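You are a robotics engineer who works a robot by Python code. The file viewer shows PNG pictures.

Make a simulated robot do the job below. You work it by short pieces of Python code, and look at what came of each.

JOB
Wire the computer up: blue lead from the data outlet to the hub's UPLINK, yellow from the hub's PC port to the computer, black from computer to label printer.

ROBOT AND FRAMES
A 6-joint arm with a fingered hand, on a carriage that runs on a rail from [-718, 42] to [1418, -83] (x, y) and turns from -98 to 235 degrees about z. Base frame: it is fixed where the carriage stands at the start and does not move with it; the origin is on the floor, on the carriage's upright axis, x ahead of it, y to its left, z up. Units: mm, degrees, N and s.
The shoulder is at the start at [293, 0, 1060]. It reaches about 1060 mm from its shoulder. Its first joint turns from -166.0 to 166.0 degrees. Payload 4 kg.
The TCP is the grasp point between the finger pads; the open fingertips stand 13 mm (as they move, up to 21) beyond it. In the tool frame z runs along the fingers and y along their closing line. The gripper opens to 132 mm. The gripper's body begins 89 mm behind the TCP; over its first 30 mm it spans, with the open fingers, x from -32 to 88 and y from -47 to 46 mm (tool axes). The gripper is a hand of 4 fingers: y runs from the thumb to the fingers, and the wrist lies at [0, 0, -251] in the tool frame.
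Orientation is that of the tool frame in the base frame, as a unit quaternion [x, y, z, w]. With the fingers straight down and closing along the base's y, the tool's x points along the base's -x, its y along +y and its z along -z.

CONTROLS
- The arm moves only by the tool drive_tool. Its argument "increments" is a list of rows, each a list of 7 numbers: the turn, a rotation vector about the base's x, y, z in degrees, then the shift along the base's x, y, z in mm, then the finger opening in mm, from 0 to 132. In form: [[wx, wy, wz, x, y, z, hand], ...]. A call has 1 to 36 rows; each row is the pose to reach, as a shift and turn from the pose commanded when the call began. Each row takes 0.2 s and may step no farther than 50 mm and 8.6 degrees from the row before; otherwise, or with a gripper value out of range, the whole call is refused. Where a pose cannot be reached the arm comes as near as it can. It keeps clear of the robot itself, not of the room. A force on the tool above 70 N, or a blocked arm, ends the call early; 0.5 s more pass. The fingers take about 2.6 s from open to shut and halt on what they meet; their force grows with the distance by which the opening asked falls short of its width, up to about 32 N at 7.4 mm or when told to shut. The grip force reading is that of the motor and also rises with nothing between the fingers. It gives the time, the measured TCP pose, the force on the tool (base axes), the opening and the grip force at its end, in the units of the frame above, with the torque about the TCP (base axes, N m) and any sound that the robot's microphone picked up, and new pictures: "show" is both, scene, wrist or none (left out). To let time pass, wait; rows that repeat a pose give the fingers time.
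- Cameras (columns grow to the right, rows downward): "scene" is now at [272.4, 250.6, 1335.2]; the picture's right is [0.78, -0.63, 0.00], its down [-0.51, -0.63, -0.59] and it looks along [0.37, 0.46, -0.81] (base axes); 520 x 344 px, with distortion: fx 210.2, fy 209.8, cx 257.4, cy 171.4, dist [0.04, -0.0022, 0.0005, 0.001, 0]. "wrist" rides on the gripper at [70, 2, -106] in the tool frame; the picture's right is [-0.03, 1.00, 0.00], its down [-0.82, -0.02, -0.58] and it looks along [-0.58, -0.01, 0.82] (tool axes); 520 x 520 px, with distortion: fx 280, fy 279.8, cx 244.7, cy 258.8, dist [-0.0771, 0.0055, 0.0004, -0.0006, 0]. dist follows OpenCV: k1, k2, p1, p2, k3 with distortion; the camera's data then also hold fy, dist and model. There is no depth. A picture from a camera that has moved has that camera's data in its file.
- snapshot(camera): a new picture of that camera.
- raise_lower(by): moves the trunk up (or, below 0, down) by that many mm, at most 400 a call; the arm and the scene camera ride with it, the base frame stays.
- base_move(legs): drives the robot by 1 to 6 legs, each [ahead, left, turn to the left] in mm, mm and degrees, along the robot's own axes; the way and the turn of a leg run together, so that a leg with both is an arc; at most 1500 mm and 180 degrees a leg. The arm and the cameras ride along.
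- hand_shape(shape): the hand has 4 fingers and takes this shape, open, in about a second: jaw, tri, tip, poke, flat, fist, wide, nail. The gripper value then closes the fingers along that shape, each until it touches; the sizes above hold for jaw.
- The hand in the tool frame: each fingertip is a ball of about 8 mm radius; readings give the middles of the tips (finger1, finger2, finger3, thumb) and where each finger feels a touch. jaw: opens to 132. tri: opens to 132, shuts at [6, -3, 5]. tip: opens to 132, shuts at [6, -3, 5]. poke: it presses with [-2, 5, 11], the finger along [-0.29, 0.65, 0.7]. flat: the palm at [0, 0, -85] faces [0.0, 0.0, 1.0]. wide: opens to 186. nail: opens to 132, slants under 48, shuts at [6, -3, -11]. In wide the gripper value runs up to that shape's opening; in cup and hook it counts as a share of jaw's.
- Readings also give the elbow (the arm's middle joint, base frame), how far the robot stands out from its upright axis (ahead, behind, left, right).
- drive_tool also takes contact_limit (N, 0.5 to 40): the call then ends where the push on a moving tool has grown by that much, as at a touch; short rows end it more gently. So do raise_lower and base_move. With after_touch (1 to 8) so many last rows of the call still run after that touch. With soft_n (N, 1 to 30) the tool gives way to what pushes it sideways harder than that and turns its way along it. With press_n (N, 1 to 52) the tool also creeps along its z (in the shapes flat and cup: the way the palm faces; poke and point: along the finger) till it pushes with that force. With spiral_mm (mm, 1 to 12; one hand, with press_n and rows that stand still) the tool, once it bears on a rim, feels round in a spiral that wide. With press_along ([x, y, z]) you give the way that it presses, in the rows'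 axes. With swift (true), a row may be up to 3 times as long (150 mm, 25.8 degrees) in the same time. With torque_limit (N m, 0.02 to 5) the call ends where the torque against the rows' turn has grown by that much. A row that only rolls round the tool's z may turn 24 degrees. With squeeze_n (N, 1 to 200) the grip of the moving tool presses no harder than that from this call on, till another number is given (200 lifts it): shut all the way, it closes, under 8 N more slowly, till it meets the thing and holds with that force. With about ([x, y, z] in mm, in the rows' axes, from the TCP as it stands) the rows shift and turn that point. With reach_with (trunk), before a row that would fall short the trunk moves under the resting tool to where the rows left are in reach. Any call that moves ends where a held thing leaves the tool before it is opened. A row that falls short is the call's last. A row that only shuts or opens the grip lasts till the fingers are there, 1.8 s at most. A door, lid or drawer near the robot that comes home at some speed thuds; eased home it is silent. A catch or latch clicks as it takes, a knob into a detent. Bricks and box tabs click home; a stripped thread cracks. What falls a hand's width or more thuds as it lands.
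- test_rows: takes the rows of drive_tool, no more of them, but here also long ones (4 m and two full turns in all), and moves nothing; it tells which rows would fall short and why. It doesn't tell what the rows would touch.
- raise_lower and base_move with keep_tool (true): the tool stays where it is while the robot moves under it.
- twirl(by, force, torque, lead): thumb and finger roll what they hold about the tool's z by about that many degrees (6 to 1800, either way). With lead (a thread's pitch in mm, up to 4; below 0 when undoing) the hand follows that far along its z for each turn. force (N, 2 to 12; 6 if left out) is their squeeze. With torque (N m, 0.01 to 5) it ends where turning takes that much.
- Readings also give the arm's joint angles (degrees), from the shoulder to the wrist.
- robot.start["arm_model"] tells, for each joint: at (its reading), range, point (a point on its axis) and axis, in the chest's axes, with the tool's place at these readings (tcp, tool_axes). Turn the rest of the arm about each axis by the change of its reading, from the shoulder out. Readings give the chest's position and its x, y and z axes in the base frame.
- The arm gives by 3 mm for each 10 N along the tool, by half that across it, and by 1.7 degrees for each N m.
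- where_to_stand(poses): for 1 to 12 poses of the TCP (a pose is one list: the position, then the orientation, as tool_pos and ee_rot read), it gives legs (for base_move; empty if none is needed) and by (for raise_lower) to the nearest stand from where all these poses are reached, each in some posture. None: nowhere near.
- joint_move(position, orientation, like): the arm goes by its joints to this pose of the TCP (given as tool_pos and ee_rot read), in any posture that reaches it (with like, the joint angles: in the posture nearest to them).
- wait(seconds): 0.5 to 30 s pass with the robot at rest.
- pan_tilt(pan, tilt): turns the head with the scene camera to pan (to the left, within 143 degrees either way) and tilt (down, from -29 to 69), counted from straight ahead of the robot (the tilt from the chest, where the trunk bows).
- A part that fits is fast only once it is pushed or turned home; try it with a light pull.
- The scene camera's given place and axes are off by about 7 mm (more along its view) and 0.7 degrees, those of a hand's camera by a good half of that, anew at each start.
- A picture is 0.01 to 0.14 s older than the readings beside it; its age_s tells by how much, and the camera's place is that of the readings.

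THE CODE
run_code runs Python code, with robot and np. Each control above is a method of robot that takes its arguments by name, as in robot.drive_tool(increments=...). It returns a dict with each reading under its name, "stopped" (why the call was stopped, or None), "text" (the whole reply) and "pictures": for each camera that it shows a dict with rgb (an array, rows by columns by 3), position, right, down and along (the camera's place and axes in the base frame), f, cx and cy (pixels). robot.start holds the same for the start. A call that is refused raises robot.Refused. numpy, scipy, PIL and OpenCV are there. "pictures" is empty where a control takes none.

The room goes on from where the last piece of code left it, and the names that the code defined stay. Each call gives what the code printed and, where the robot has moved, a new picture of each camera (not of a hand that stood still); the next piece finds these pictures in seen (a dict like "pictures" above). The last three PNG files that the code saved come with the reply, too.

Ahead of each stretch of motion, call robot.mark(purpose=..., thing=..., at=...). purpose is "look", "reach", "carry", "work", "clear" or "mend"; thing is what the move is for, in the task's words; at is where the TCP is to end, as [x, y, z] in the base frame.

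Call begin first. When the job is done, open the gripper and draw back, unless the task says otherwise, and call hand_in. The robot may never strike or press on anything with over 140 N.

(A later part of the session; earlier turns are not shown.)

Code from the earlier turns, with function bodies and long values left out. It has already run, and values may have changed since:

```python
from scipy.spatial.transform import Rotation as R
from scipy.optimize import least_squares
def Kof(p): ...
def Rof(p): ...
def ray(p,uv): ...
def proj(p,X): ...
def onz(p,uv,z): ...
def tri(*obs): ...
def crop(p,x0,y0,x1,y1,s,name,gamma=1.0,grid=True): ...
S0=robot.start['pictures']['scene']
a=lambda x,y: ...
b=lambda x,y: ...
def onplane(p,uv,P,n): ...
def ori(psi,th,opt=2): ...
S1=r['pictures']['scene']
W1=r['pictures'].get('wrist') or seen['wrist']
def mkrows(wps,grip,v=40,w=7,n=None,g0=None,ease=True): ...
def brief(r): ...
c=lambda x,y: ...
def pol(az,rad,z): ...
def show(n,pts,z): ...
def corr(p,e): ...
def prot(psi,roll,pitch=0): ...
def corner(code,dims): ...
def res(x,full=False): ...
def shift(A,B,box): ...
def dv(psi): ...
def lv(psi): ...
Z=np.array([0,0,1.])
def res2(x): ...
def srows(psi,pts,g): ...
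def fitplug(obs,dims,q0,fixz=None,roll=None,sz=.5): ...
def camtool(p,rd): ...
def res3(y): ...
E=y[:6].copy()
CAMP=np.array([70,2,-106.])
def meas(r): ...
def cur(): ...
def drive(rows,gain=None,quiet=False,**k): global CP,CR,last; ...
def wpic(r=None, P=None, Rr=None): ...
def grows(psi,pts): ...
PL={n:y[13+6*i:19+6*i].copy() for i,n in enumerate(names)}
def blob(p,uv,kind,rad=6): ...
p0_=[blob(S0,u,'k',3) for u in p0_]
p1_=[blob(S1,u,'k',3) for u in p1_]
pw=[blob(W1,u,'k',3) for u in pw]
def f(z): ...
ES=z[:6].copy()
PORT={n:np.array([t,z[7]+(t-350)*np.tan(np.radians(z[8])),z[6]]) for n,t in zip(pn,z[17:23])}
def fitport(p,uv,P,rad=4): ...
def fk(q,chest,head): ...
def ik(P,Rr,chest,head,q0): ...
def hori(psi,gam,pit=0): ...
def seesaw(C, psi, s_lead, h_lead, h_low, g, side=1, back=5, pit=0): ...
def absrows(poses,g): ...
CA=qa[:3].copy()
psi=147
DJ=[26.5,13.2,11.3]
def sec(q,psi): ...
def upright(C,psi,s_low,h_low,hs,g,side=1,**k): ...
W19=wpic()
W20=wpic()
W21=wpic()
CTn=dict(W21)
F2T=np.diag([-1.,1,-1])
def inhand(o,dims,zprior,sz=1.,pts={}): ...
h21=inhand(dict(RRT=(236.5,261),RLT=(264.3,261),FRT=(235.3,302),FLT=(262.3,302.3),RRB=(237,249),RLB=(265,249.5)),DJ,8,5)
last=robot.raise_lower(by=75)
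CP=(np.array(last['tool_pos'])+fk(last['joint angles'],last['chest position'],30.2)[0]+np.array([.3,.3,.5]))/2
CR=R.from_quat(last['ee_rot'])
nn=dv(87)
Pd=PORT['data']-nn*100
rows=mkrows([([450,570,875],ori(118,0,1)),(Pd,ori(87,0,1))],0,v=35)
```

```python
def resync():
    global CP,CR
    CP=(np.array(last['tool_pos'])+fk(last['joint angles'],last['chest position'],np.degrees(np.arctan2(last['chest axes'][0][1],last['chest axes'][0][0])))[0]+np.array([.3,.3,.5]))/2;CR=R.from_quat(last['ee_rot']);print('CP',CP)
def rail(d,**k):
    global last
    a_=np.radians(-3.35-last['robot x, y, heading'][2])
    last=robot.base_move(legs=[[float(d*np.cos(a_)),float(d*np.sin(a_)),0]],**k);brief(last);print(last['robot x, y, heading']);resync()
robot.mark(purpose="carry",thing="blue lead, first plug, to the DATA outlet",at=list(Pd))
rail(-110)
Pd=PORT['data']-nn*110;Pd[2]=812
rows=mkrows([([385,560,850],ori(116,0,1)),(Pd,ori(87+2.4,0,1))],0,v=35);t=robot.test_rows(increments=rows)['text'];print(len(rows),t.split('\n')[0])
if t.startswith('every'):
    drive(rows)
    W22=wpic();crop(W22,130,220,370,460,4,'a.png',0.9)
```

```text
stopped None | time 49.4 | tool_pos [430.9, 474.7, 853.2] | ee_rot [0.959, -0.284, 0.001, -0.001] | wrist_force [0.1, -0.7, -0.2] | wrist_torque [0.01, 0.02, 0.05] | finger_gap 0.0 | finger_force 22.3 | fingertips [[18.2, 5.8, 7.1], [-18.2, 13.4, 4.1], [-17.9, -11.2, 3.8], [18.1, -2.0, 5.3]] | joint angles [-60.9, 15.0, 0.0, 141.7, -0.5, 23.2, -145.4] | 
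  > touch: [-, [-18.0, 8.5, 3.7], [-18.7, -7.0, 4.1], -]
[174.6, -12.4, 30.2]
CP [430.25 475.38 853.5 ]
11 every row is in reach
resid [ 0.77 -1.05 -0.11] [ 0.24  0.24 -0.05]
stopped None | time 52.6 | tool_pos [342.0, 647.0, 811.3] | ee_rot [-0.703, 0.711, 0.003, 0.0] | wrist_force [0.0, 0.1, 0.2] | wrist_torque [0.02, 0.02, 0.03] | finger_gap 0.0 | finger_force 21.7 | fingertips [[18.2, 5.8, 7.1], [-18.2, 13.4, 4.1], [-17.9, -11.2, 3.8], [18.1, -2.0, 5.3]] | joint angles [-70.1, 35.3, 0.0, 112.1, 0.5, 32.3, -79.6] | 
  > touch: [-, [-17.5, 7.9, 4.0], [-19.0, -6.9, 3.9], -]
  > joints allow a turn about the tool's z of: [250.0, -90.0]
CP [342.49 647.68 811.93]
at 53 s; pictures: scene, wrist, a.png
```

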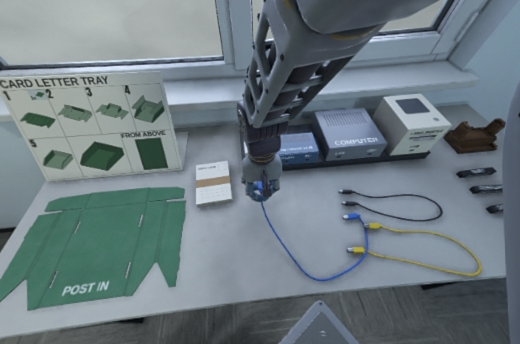

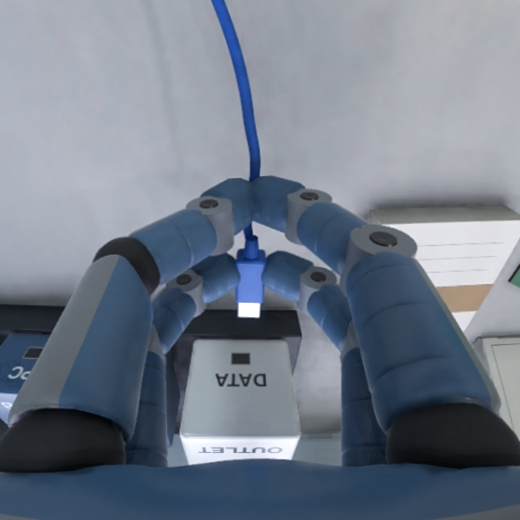

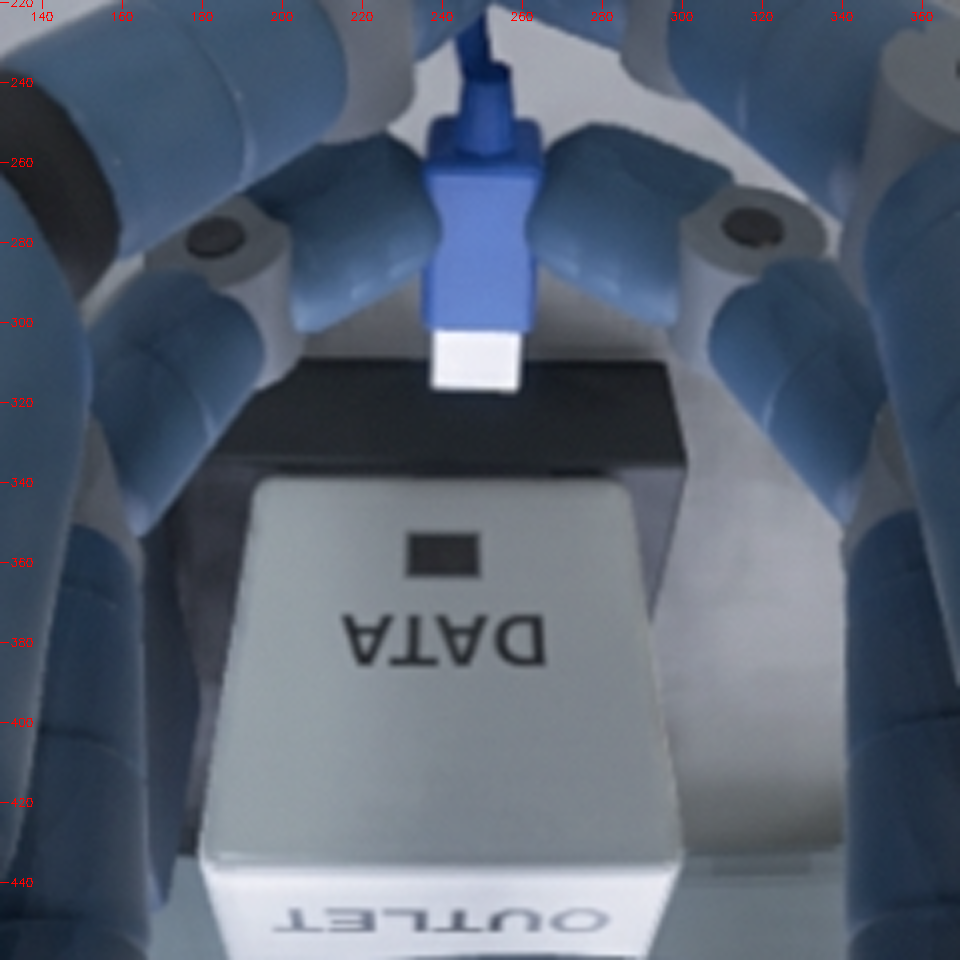

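```python
ZT=740.0
pc=corr(W22,E)
F1,F2=onz(pc,(210,309.2),ZT),onz(pc,(296,309.8),ZT);print('rack foot',F1,F2,np.degrees(np.arctan2(*(F1-F2)[1::-1])))
F3=onz(pc,(20,305),ZT);print(F3,np.degrees(np.arctan2(*(F3-F2)[1::-1])))
rt=onplane(pc,(240,335.7),F1,nn);print('rack top edge',rt)
ob=onz(pc,(240,339),rt[2]);print('outlet foot',ob,(ob-F1)@nn)
for d in(0,3,6):
    Q=np.array([onplane(pc,u,F1+nn*d,nn) for u in[(231,352.5),(249.3,352.5),(249.7,363.7),(230.7,363.5)]]);print(d,Q.mean(0),np.linalg.norm(Q-np.roll(Q,-1,0),axis=1))
print(tri((pc,(240.2,358.1)),(corr(W1,E),pw[0]),(corr(S0,ES),p0_[0]),(corr(S1,ES),p1_[0])))
crop(W22,0,290,100,430,8,'a.png',0.7)
crop(seen['scene'],240,170,500,310,5,'b.png',0.8)
```

```text
rack foot [379.49 759.99 740.  ] [302.76 764.03 740.  ] -3.0151155418052977
[556.43 750.4  740.  ] -3.0759452355401864
rack top edge [352.61 761.4  769.18]
outlet foot [352.8  765.59 769.18] 4.194470762003215
0 [352.32 761.42 790.13] [13.97  9.81 14.    9.62]
3 [352.47 764.41 788.06] [14.2   9.97 14.23  9.78]
6 [352.62 767.41 785.99] [14.43 10.13 14.46  9.94]
(array([349.18, 757.74, 794.2 ]), array([3.13, 2.44, 4.58, 1.03]))
at 53 s; pictures: a.png, b.png
```

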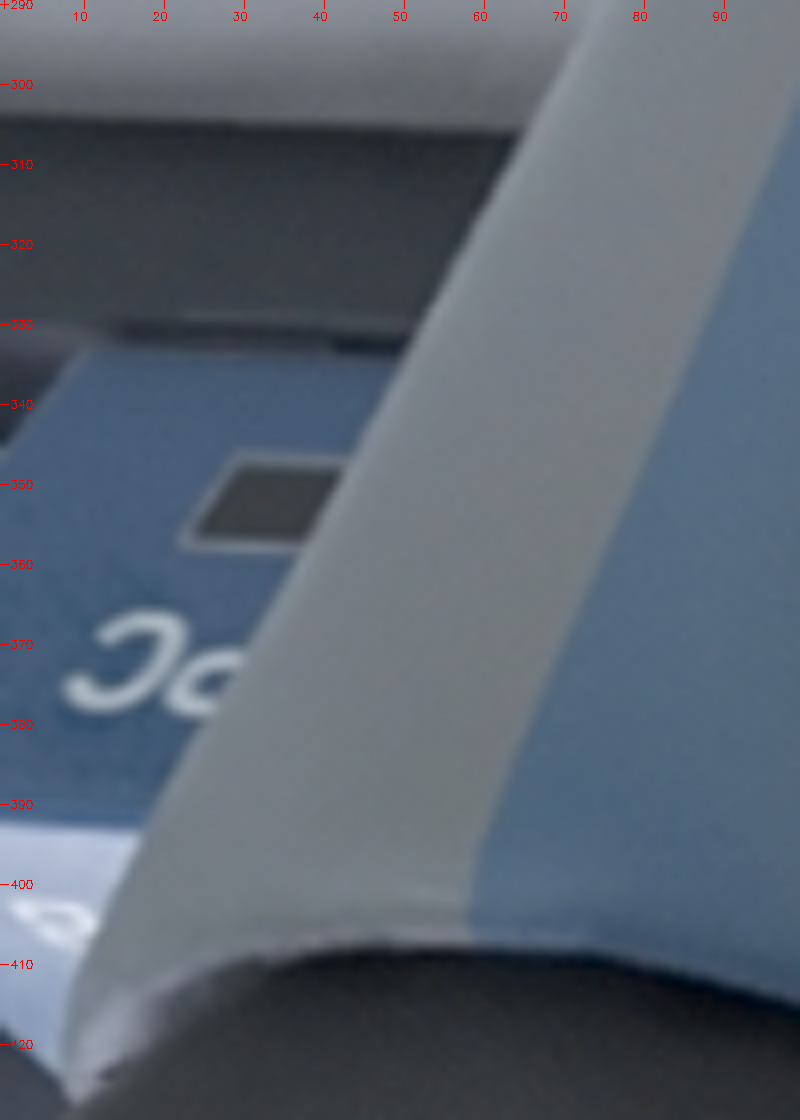

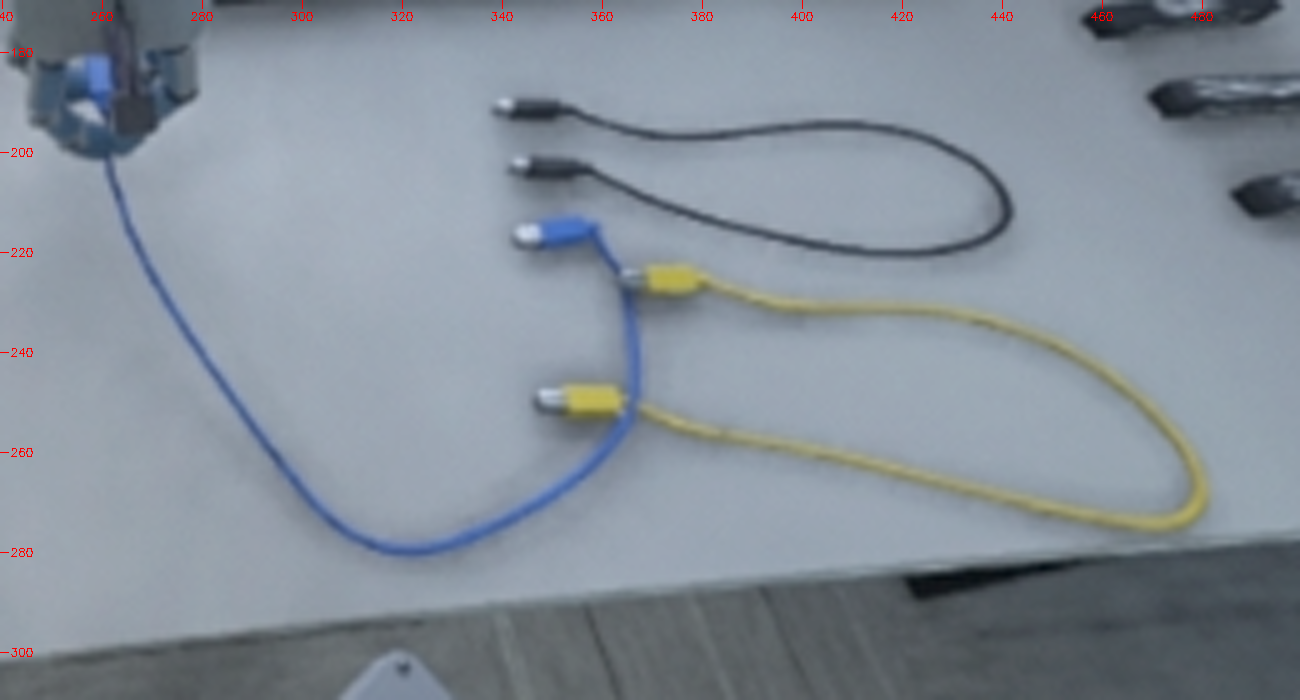

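```python
nn=dv(86.95);eu=dv(-3.05)
def tipt(h,L=26): return h[:3]+F2T@prot(*h[3:6]).apply([L,0,0])
def alignR(h,psi=86.95):
    # tool orientation that holds the plug level along psi
    return R.from_matrix(prot(psi,0,0).as_matrix()@np.linalg.inv(F2T@prot(*h[3:6]).as_matrix()))
H=h21.copy();H[4]*=.6;H[5]*=.6
Pp=np.array([352.4,764.,788.]);Ri=alignR(H)
T=Pp-14*nn-Ri.apply(tipt(H));print(T,tipt(H))
drive(mkrows([(T,Ri)],0,v=16))
W23=wpic();crop(W23,190,240,310,380,8,'a.png',0.9)
```

```text
[349.39 700.42 796.74] [-49.73  -1.59   8.1 ]
resid [-0.09 -0.99  1.1 ] [ 0.12 -0.15  0.05]
stopped None | time 54.3 | tool_pos [349.3, 699.7, 797.6] | ee_rot [-0.704, 0.711, -0.011, 0.003] | wrist_force [0.2, -0.8, -1.0] | wrist_torque [-0.01, 0.0, 0.01] | finger_gap 0.0 | finger_force 22.3 | fingertips [[18.2, 5.8, 7.1], [-18.2, 13.4, 4.1], [-17.9, -11.2, 3.8], [18.1, -2.0, 5.3]] | joint angles [-69.1, 41.7, 0.0, 101.6, -1.6, 37.7, -78.9] | 
  > touch: [-, [-17.9, 8.4, 4.2], [-19.6, -7.0, 4.1], -]
  > joints allow a turn about the tool's z of: [250.0, -90.0]
CP [349.36 700.17 797.01]
at 54 s; pictures: scene, wrist, a.png
```

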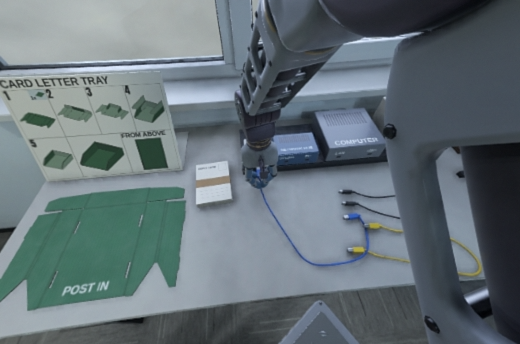

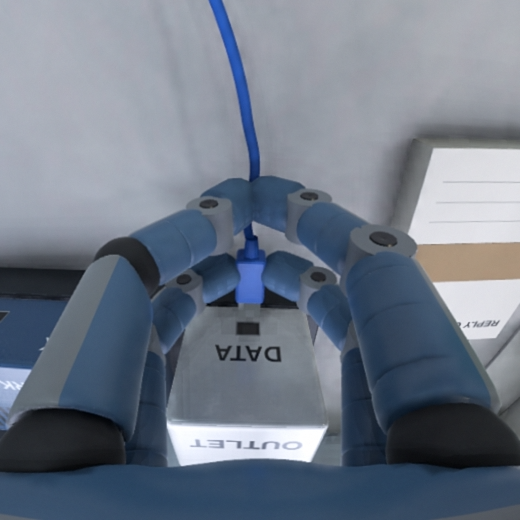

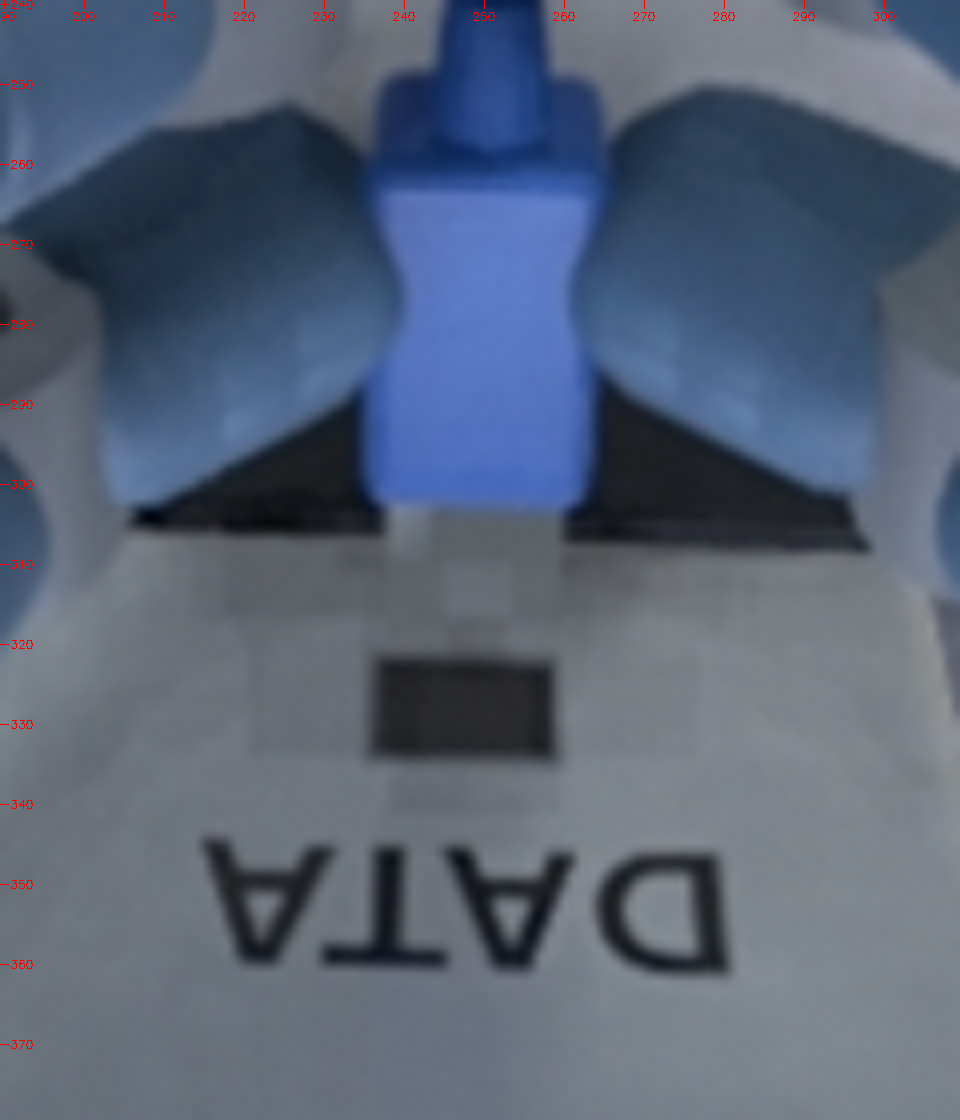

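```python
p2,p3=corr(W22,E),corr(W23,E)
for u,v in [((240.2,358.1),(247.4,328)),((231,352.5),(236.3,321.5)),((249.7,363.7),(259.2,334.5)),((215.3,373.3),(215,344.5)),((265.3,385.7),(280.5,361)),((240,339),(247,306.7)),((180.3,435.3),(168,423)),((299.8,435),(328.5,427))]: print(*tri((p2,u),(p3,v)))
for d in(0,2,4,6): print(d,onplane(p3,(247.4,328),F1+nn*d,nn),onplane(p2,(240.2,358.1),F1+nn*d,nn))
print('tip',CP+CR.apply(tipt(H)),proj(p3,CP+CR.apply(tipt(H)+[0,0,-3])))
crop(W23,150,390,350,470,6,'a.png',0.9)
```

```text
[352.4  760.72 790.72] [0.14 0.14]
[359.26 760.36 785.82] [0.02 0.02]
[345.5  760.93 795.54] [0.24 0.24]
[369.66 757.17 805.2 ] [0.19 0.19]
[334.91 761.88 812.71] [0.05 0.05]
[352.75 760.9  772.85] [0.19 0.19]
[391.81 775.48 839.06] [0.13 0.13]
[314.25 773.23 841.62] [0.34 0.34]
0 [352.56 761.43 790.07] [352.3  761.44 790.24]
2 [352.63 763.43 788.32] [352.4  763.44 788.86]
4 [352.7  765.42 786.57] [352.5  765.44 787.48]
6 [352.78 767.42 784.81] [352.6  767.43 786.1 ]
tip [351.63 749.78 788.31] [[248.56 315.76]]
at 54 s; pictures: a.png
```

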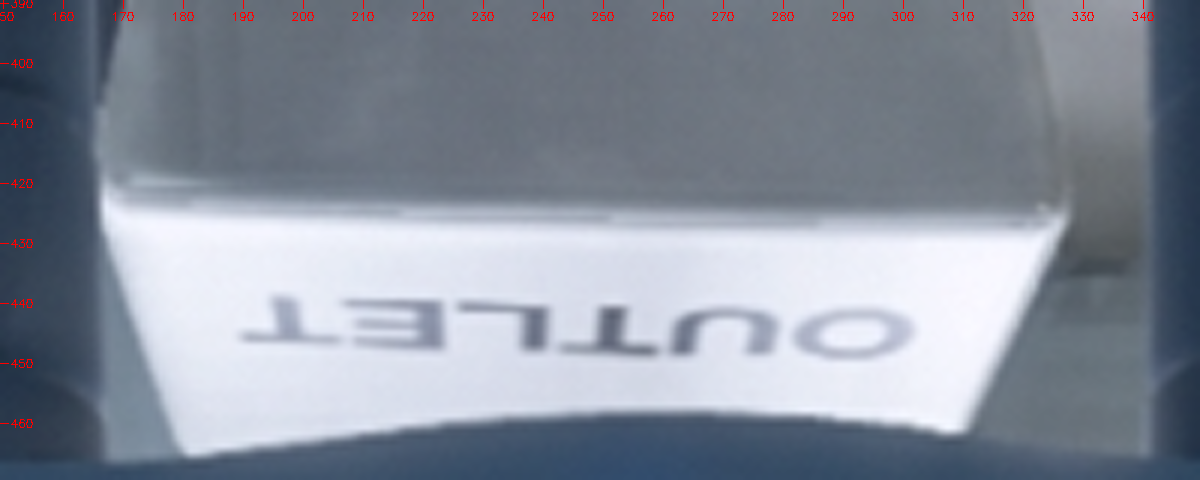

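```python
def frows(pts,g=0): return [[0,0,0,*map(float,f_*nn+s_*eu+z_*Z),g] for f_,s_,z_ in pts]
robot.mark(purpose="work",thing="blue lead: plug into the DATA outlet",at=list(CP+24*nn))
drive(frows([(4,.3,1.1),(8,.3,1.1),(10,.3,1.1),(12,.3,1.1),(14,.3,1.1),(16,.3,1.1),(18,.3,1.1),(20,.3,1.1)]),contact_limit=4)
W24=wpic();crop(W24,190,240,310,380,8,'a.png',0.9);print('tip',CP+CR.apply(tipt(H)))
```

```text
stopped stopped in row 8: the force on the tool changed by as much as was asked; the commanded pose now lies on the row's line, as far along as the tool got | time 56.5 | tool_pos [350.3, 716.4, 798.1] | ee_rot [-0.704, 0.711, -0.011, 0.003] | wrist_force [-0.5, 1.7, -0.7] | wrist_torque [-0.02, -0.01, 0.05] | finger_gap 0.0 | finger_force 21.8 | fingertips [[18.2, 5.8, 7.1], [-18.2, 13.4, 4.1], [-17.9, -11.2, 3.8], [18.1, -2.0, 5.3]] | joint angles [-68.7, 43.1, 0.0, 98.2, -1.5, 39.5, -79.4] | 
  > touch: [-, [-17.5, 8.1, 4.4], [-18.5, -5.0, 3.8], -]
  > joints allow a turn about the tool's z of: [250.0, -90.0]
  > stopped in row 8: the force on the tool changed by as much as was asked; the commanded pose now lies on the row's line, as far along as the tool got
CP [350.9  716.28 798.04]
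tip [353.15 765.9  789.42]
at 57 s; pictures: scene, wrist, a.png
```

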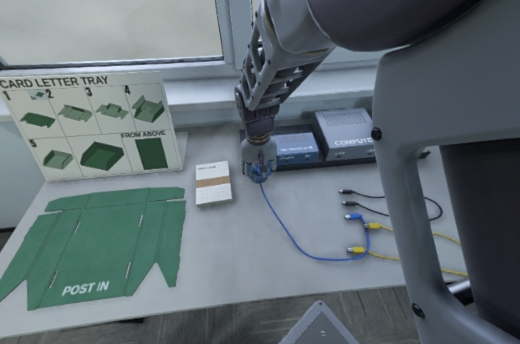

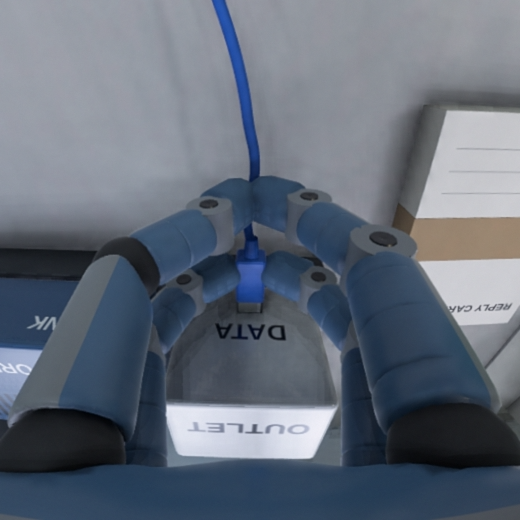

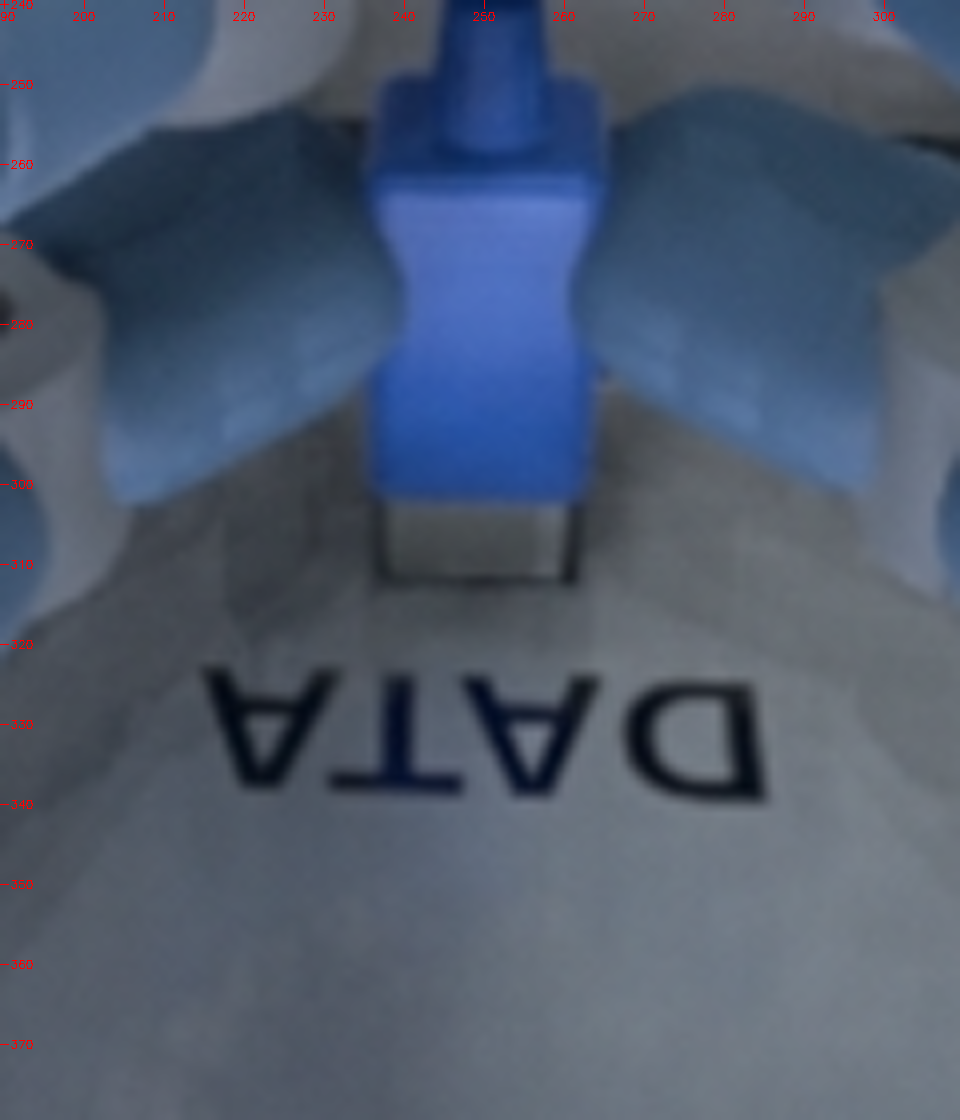

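```python
drive(frows([(2,0,0),(4,0,0),(6,0,0),(8,0,0),(10,0,0),(12,0,0),(13,0,0)]),contact_limit=18)
W25=wpic();crop(W25,190,240,310,380,8,'a.png',0.7);print('tip',CP+CR.apply(tipt(H)))
```

```text
resid [-0.39 -3.48  0.56] [-0.49  0.    0.24]
stopped None | time 58.3 | tool_pos [351.0, 725.7, 798.5] | ee_rot [-0.705, 0.709, -0.014, 0.0] | wrist_force [-3.0, -10.9, 0.6] | wrist_torque [-0.04, 0.01, 0.1] | finger_gap 0.0 | finger_force 22.2 | fingertips [[18.2, 5.8, 7.1], [-18.2, 13.4, 4.1], [-17.9, -11.2, 3.8], [18.1, -2.0, 5.3]] | joint angles [-68.4, 44.2, 0.0, 96.0, -1.4, 41.2, -80.0] | 
  > touch: [-, [-17.8, 7.8, 4.0], [-18.2, -6.1, 3.2], -]
  > joints allow a turn about the tool's z of: [250.0, -90.0]
  > heard: snap
CP [351.49 728.39 798.18]
tip [353.68 777.99 789.43]
at 58 s; pictures: scene, wrist, a.png
```

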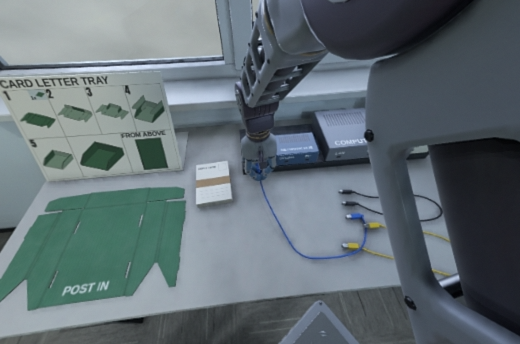

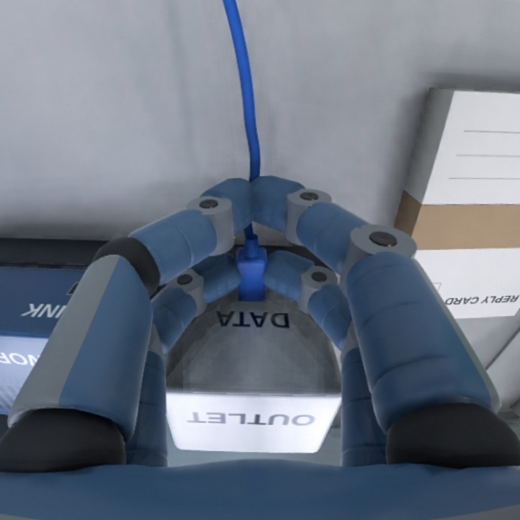

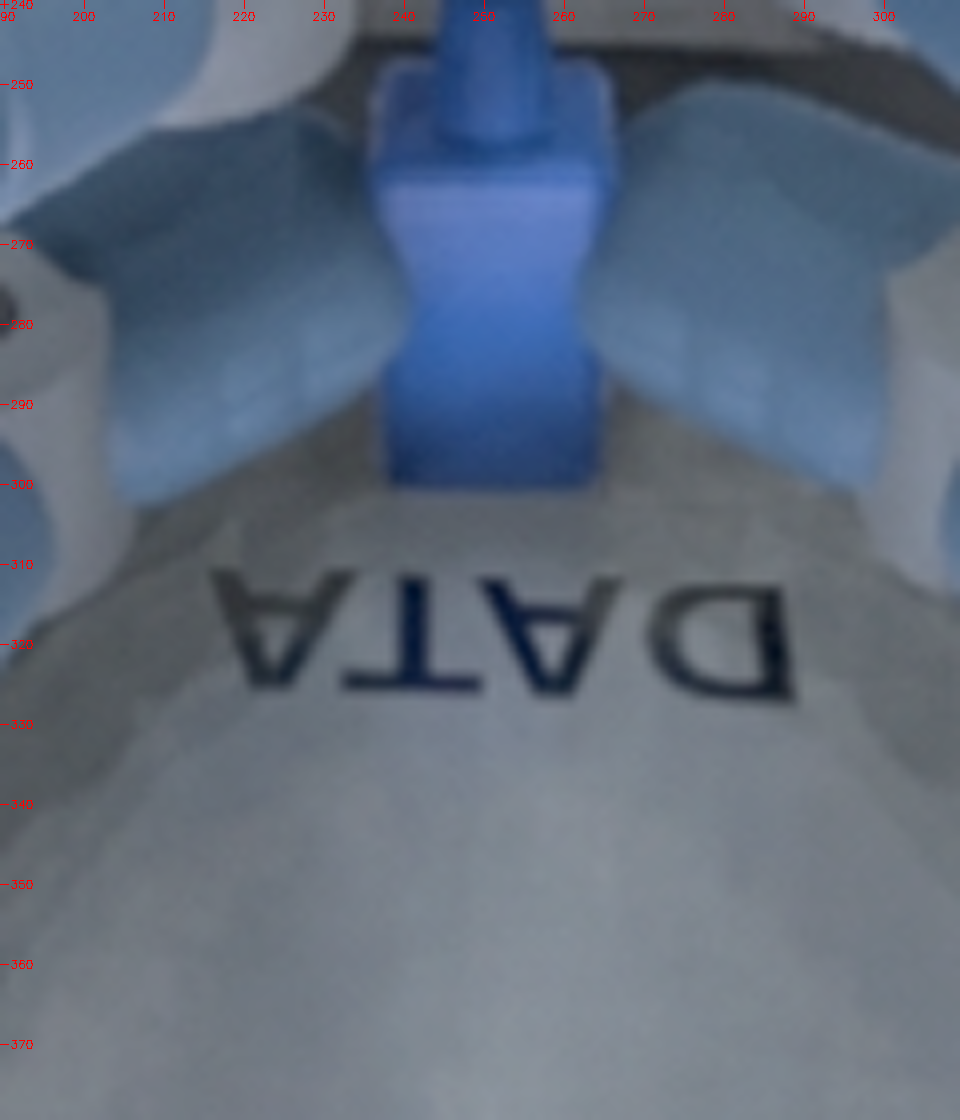

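```python
drive(frows([(-2.5,0,0),(-4.5,0,0),(-4.5,0,0),(-4.5,0,0)]),gain=0)
W26=wpic();crop(W26,190,240,310,380,8,'a.png',0.7)
Sx=corr(seen['scene'],ES)
```

```text
resid [0.57 0.16 0.61] [0.06 0.08 0.01]
stopped None | time 59.8 | tool_pos [351.7, 724.5, 799.1] | ee_rot [-0.704, 0.71, -0.011, 0.002] | wrist_force [-3.0, 1.1, -0.8] | wrist_torque [-0.02, 0.04, 0.06] | finger_gap 0.0 | finger_force 22.2 | fingertips [[18.2, 5.8, 7.1], [-18.2, 13.4, 4.1], [-17.9, -11.2, 3.8], [18.1, -2.0, 5.3]] | joint angles [-68.4, 43.9, 0.0, 96.6, -1.4, 40.4, -79.9] | 
  > mean force: [-2.79, 2.32, -0.75]
  > touch: [-, [-18.1, 9.2, 5.4], [-17.9, -6.1, 4.1], -]
  > joints allow a turn about the tool's z of: [250.0, -90.0]
CP [351.25 723.9  798.18]
at 60 s; pictures: scene, wrist, a.png
```

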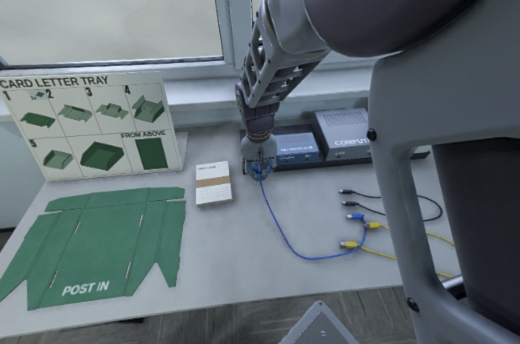

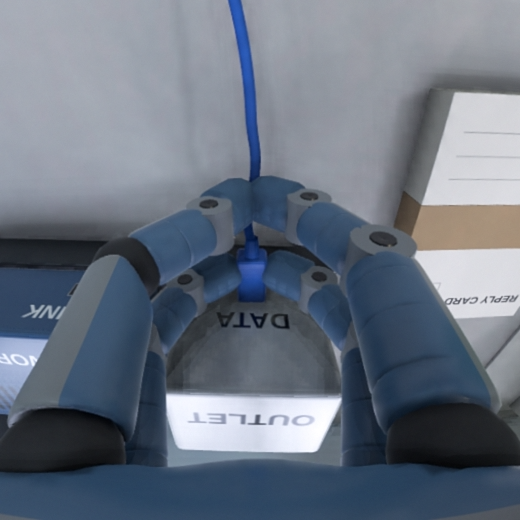

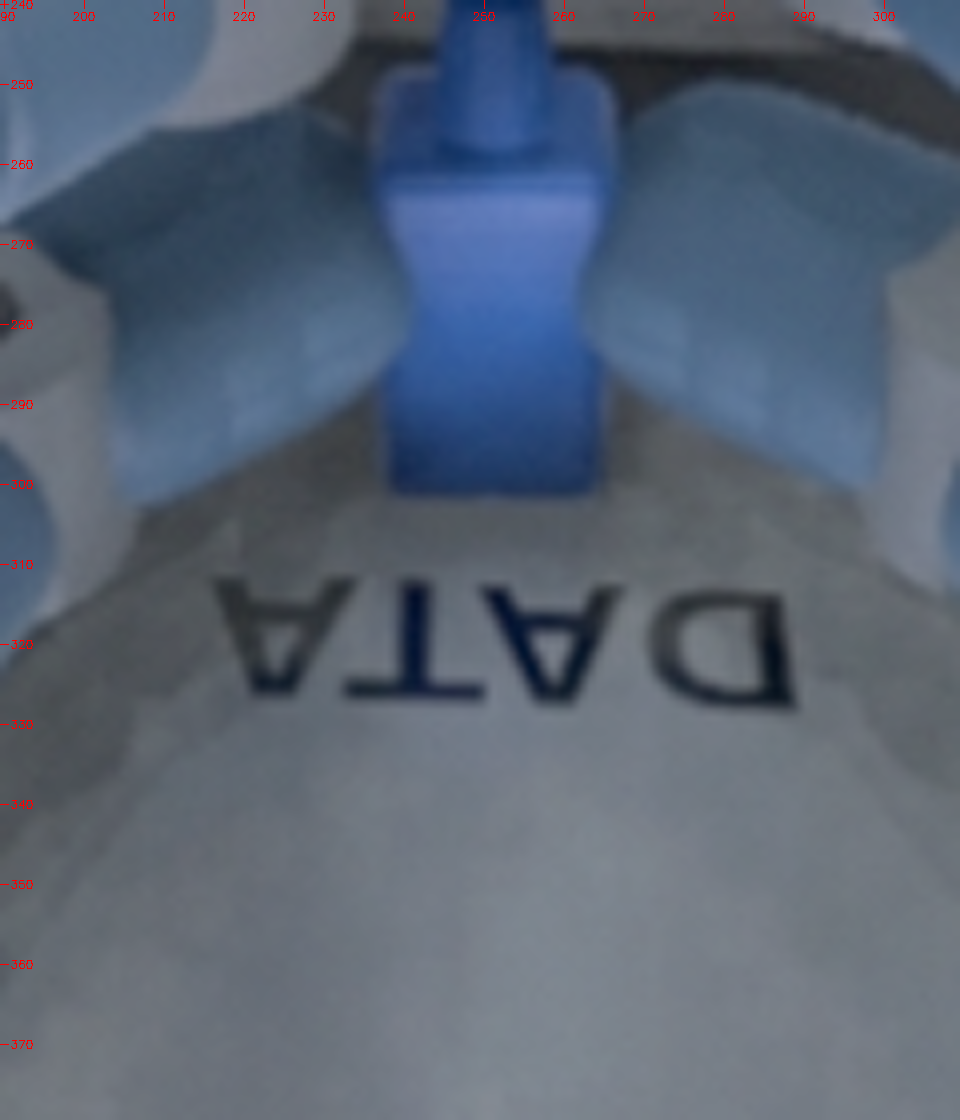

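```python
robot.mark(purpose="clear",thing="blue lead at the DATA outlet",at=list(CP-20*nn+60*Z+30*eu))
drive(frows([(1,0,0),(1,0,0)],26)+frows([(0,0,8),(-4,0,22),(-12,6,42),(-24,25,60)],26),show='both')
W27=wpic();S27=last['pictures']['scene'];Sx=corr(S27,ES)
crop(S27,320,175,420,270,10,'a.png',0.8)
```

```text
resid [ 1.36 -0.42  0.41] [-0.04 -0.02  0.01]
stopped None | time 62.1 | tool_pos [375.6, 698.1, 858.0] | ee_rot [-0.704, 0.71, -0.012, 0.002] | wrist_force [-0.6, 0.1, 0.1] | wrist_torque [0.03, 0.0, -0.05] | finger_gap 27.6 | finger_force 0.0 | fingertips [[17.8, 21.1, 4.7], [-18.4, 21.6, 4.6], [-17.9, -20.7, 5.2], [18.5, -21.1, 4.9]] | joint angles [-66.4, 35.4, 0.0, 101.5, -1.4, 43.9, -81.7] | 
  > joints allow a turn about the tool's z of: [250.0, -90.0]
CP [375.89 698.31 858.47]
at 62 s; pictures: scene, wrist, a.png
```

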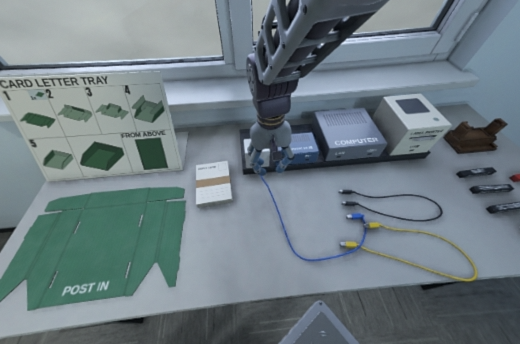

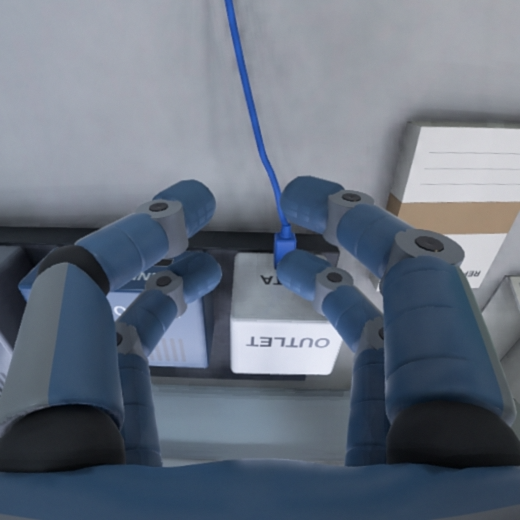

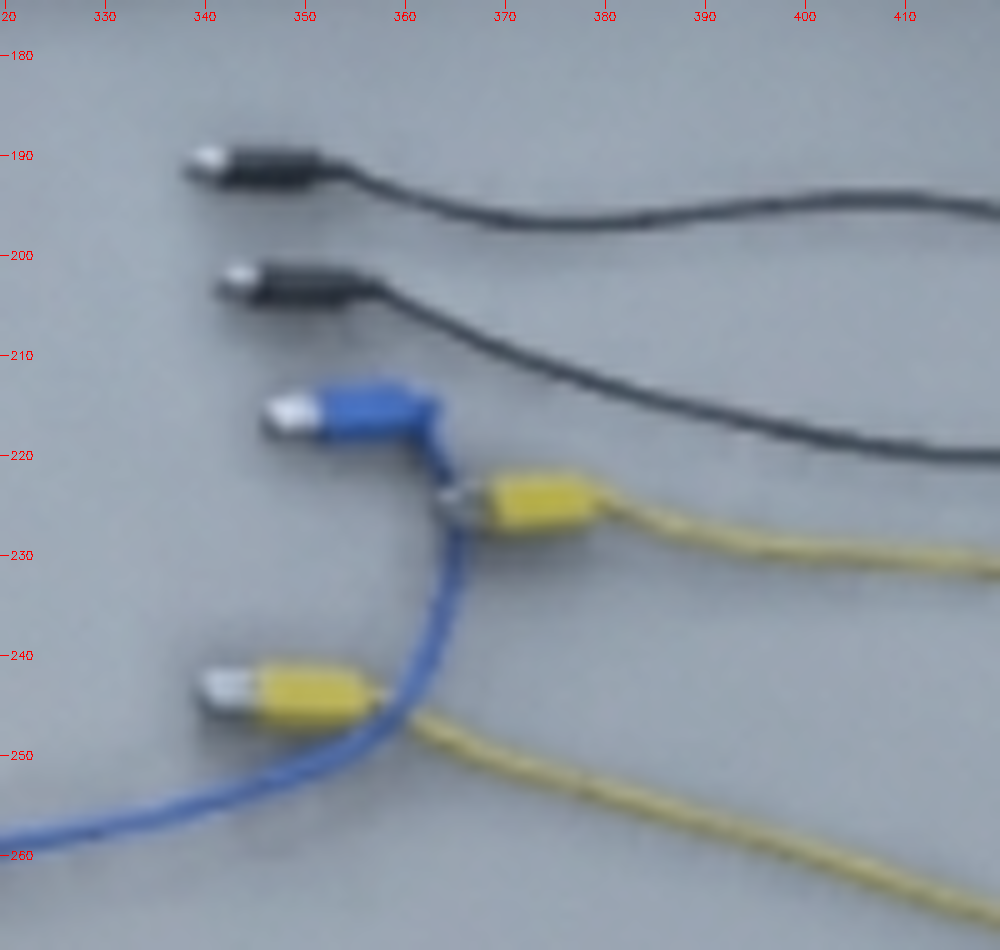

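```python
off=np.mean([PL['kA'][:3]-onz(Sx,(349.8,203.2),748),PL['kB'][:3]-onz(Sx,(346.7,191.5),748)],0);print(off)
for n,u,v,cc in[('bB',(346,216),(363,215),(356,215.6)),('yB',(363.5,225),(380.5,224.5),(373.6,224.7)),('yA',(339.7,243.5),(358,244.3),(350.8,244)),('kA',(341,203),(358,203.3),(349.8,203.2))]:
    U,V=onz(Sx,u,747),onz(Sx,v,747);print(n,onz(Sx,cc,747)+off,np.degrees(np.arctan2(*(U-V)[1::-1])))
ch=np.array(last['chest position']);print(ch)
for d in(130,160,190,220):
    c_=ch+d*dv(-3.35)
    print(d,c_,ik(np.array([610,562,756.]),hori(172,0),c_,30.2,[-58,30,0,130,0,20,-160]).round(0),[ik(np.array([510,600,756.]),hori(110,g),c_,30.2,[-68,30,0,130,0,20,-100]).round(0) for g in(0,22)])
```

```text
[0.97 1.06 0.33]
bB [600.15 562.09 747.33] 174.69543315289152
yB [635.   529.36 747.33] 173.07182011802922
yA [552.26 488.82 747.33] 168.86486180446266
kA [599.6  602.18 747.33] 169.6512739052108
[ 436.   140.4 1035.6]
130 [ 565.78  132.8  1035.6 ] [ -54.   36.    0.  127.    0.   17. -178.] [array([ -67.,   39.,    0.,  120.,   -0.,   22., -103.]), array([ -56.,   43.,    0.,  114.,   34.,   37., -144.])]
160 [ 595.73  131.05 1035.6 ] [ -58.   36.    0.  127.   -0.   17. -174.] [array([ -70.,   39.,    0.,  119.,   -0.,   22., -100.]), array([ -59.,   43.,    0.,  114.,   36.,   37., -142.])]
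190 [ 625.68  129.3  1035.6 ] [ -62.   36.    0.  126.   -0.   17. -170.] [array([-74.,  39.,   0., 117.,  -0.,  23., -96.]), array([ -63.,   43.,    0.,  114.,   38.,   36., -140.])]
220 [ 655.62  127.54 1035.6 ] [ -66.   36.    0.  126.    0.   18. -166.] [array([-77.,  40.,   0., 116.,   0.,  24., -93.]), array([ -66.,   43.,    0.,  113.,   39.,   36., -138.])]
at 62 s; pictures: none, as the robot has not moved
```

```python
Bc=np.array([600.2,562.1,0]);psi=171
T=Bc+20*dv(174.7)+Z*785
robot.mark(purpose="reach",thing="blue lead, second plug",at=list(T))
rail(165)
rows=mkrows([(T+25*Z+np.array([-10,25,0]),ori(140,0,1)),(T,ori(psi,0,1))],22,v=30);t=robot.test_rows(increments=rows)['text'];print(len(rows),t.split('\n')[0])
if t.startswith('every'):
    drive(rows)
    W28=wpic();crop(W28,130,40,370,280,4,'a.png',0.9)
```

```text
stopped None | time 63.7 | tool_pos [538.9, 689.8, 859.9] | ee_rot [-0.705, 0.71, -0.012, 0.002] | wrist_force [-0.7, 0.5, -0.3] | wrist_torque [0.03, 0.03, 0.01] | finger_gap 27.6 | finger_force 0.0 | fingertips [[17.8, 21.1, 4.7], [-18.4, 21.6, 4.6], [-17.9, -20.7, 5.2], [18.5, -21.1, 4.9]] | joint angles [-66.5, 35.5, 0.0, 101.5, -1.4, 43.9, -81.8] | 
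[340.9, -22.4, 30.4]
CP [538.39 689.71 859.64]
14 every row is in reach
resid [ 1.66 -0.62 -1.87] [-0.1   0.24  0.17]
stopped None | time 66.9 | tool_pos [581.9, 563.2, 782.4] | ee_rot [0.997, -0.077, -0.002, 0.001] | wrist_force [-1.0, 0.3, 0.3] | wrist_torque [-0.04, 0.02, 0.01] | finger_gap 21.5 | finger_force 0.0 | fingertips [[18.7, 19.0, 4.8], [-17.7, 19.2, 5.1], [-18.4, -18.5, 5.8], [19.0, -18.6, 5.6]] | joint angles [-62.1, 32.5, 0.0, 126.7, 0.8, 21.0, -169.5] | 
  > joints allow a turn about the tool's z of: [340.0, 0.0]
CP [581.45 563.51 783.69]
at 67 s; pictures: scene, wrist, a.png
```

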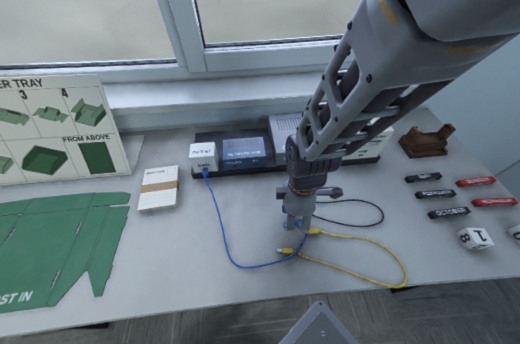

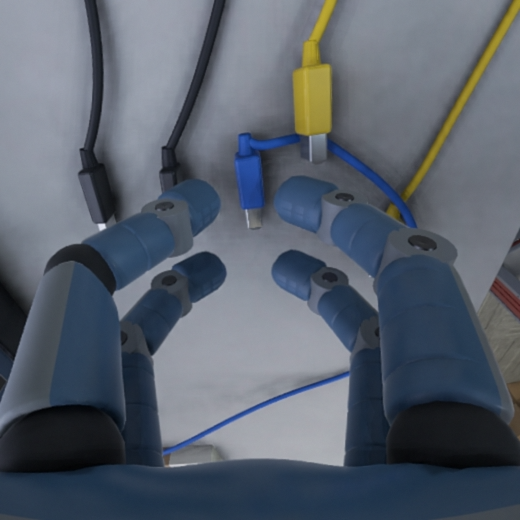

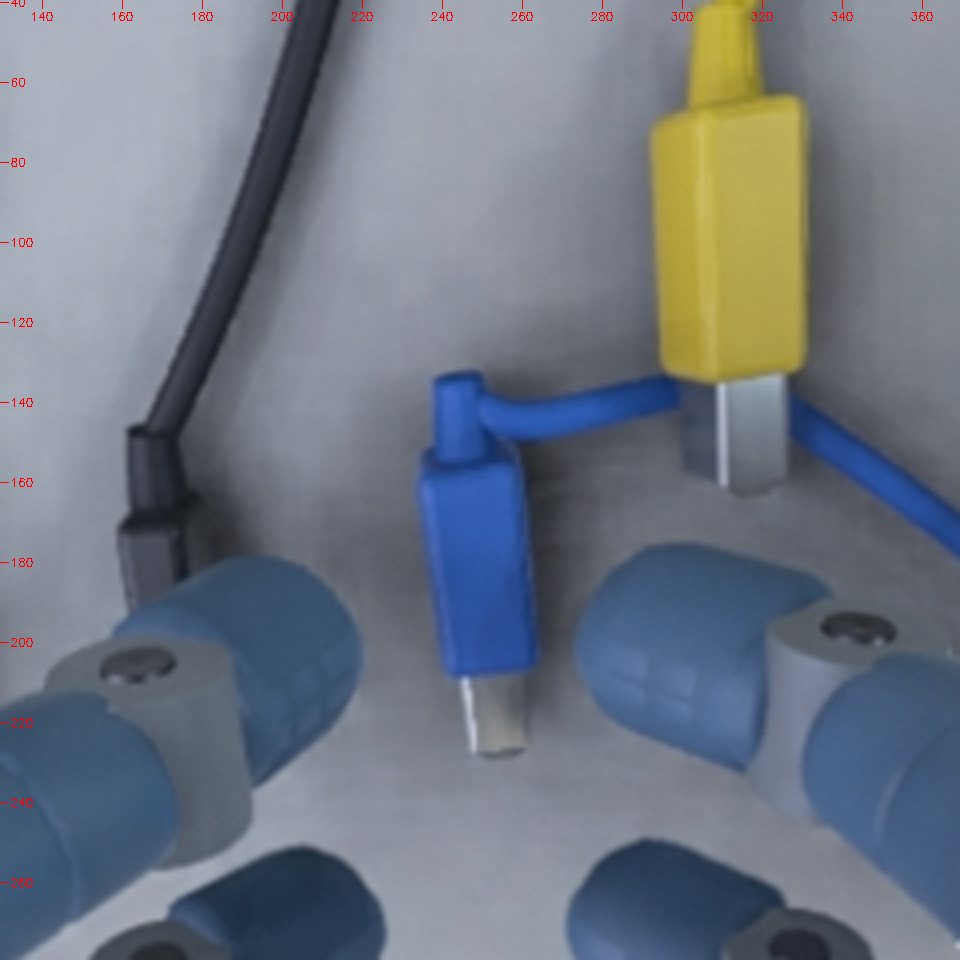

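```python
DU=[26.5,11.3,13.2]
q=fitplug([(W28,dict(RRT=(235,158),RLT=(259,157),FRT=(241,208.5),FLT=(263.3,207.5)))],DU,[600,562,747,175,0,0],ZT+7,0)
T=np.r_[q[:2],756]+20*dv(q[3])
drive(mkrows([(T+8*Z,ori(psi,0,1)),(T,ori(psi,0,1))],22,v=12),contact_limit=8,quiet=True)
drive([[0,0,0,0,0,0,4]]*2,squeeze_n=14)
W29=wpic();crop(W29,160,120,360,320,5,'a.png',0.9)
```

```text
fit [598.5  560.15 746.97 175.43   2.16  -0.24] rms 0.56
resid [0.38 1.1  0.97] [-0.06  0.2   0.04]
stopped None | time 69.8 | tool_pos [579.4, 563.0, 756.5] | ee_rot [0.997, -0.078, -0.002, 0.001] | wrist_force [0.2, 0.2, -0.1] | wrist_torque [0.01, 0.01, 0.04] | finger_gap 8.9 | finger_force 14.5 | fingertips [[17.7, 10.5, 5.1], [-18.3, 6.0, 2.5], [-18.1, -4.7, 1.5], [17.5, -11.1, 5.2]] | joint angles [-62.5, 35.9, 0.0, 126.8, 1.0, 17.4, -169.2] | 
  > mean force: [0.36, -0.04, 0.01]
  > touch: [[18.8, 7.7, 3.8], -, -, [19.1, -5.5, 5.4]]
  > joints allow a turn about the tool's z of: [340.0, 0.0]
CP [578.82 562.37 756.41]
at 70 s; pictures: scene, wrist, a.png
```

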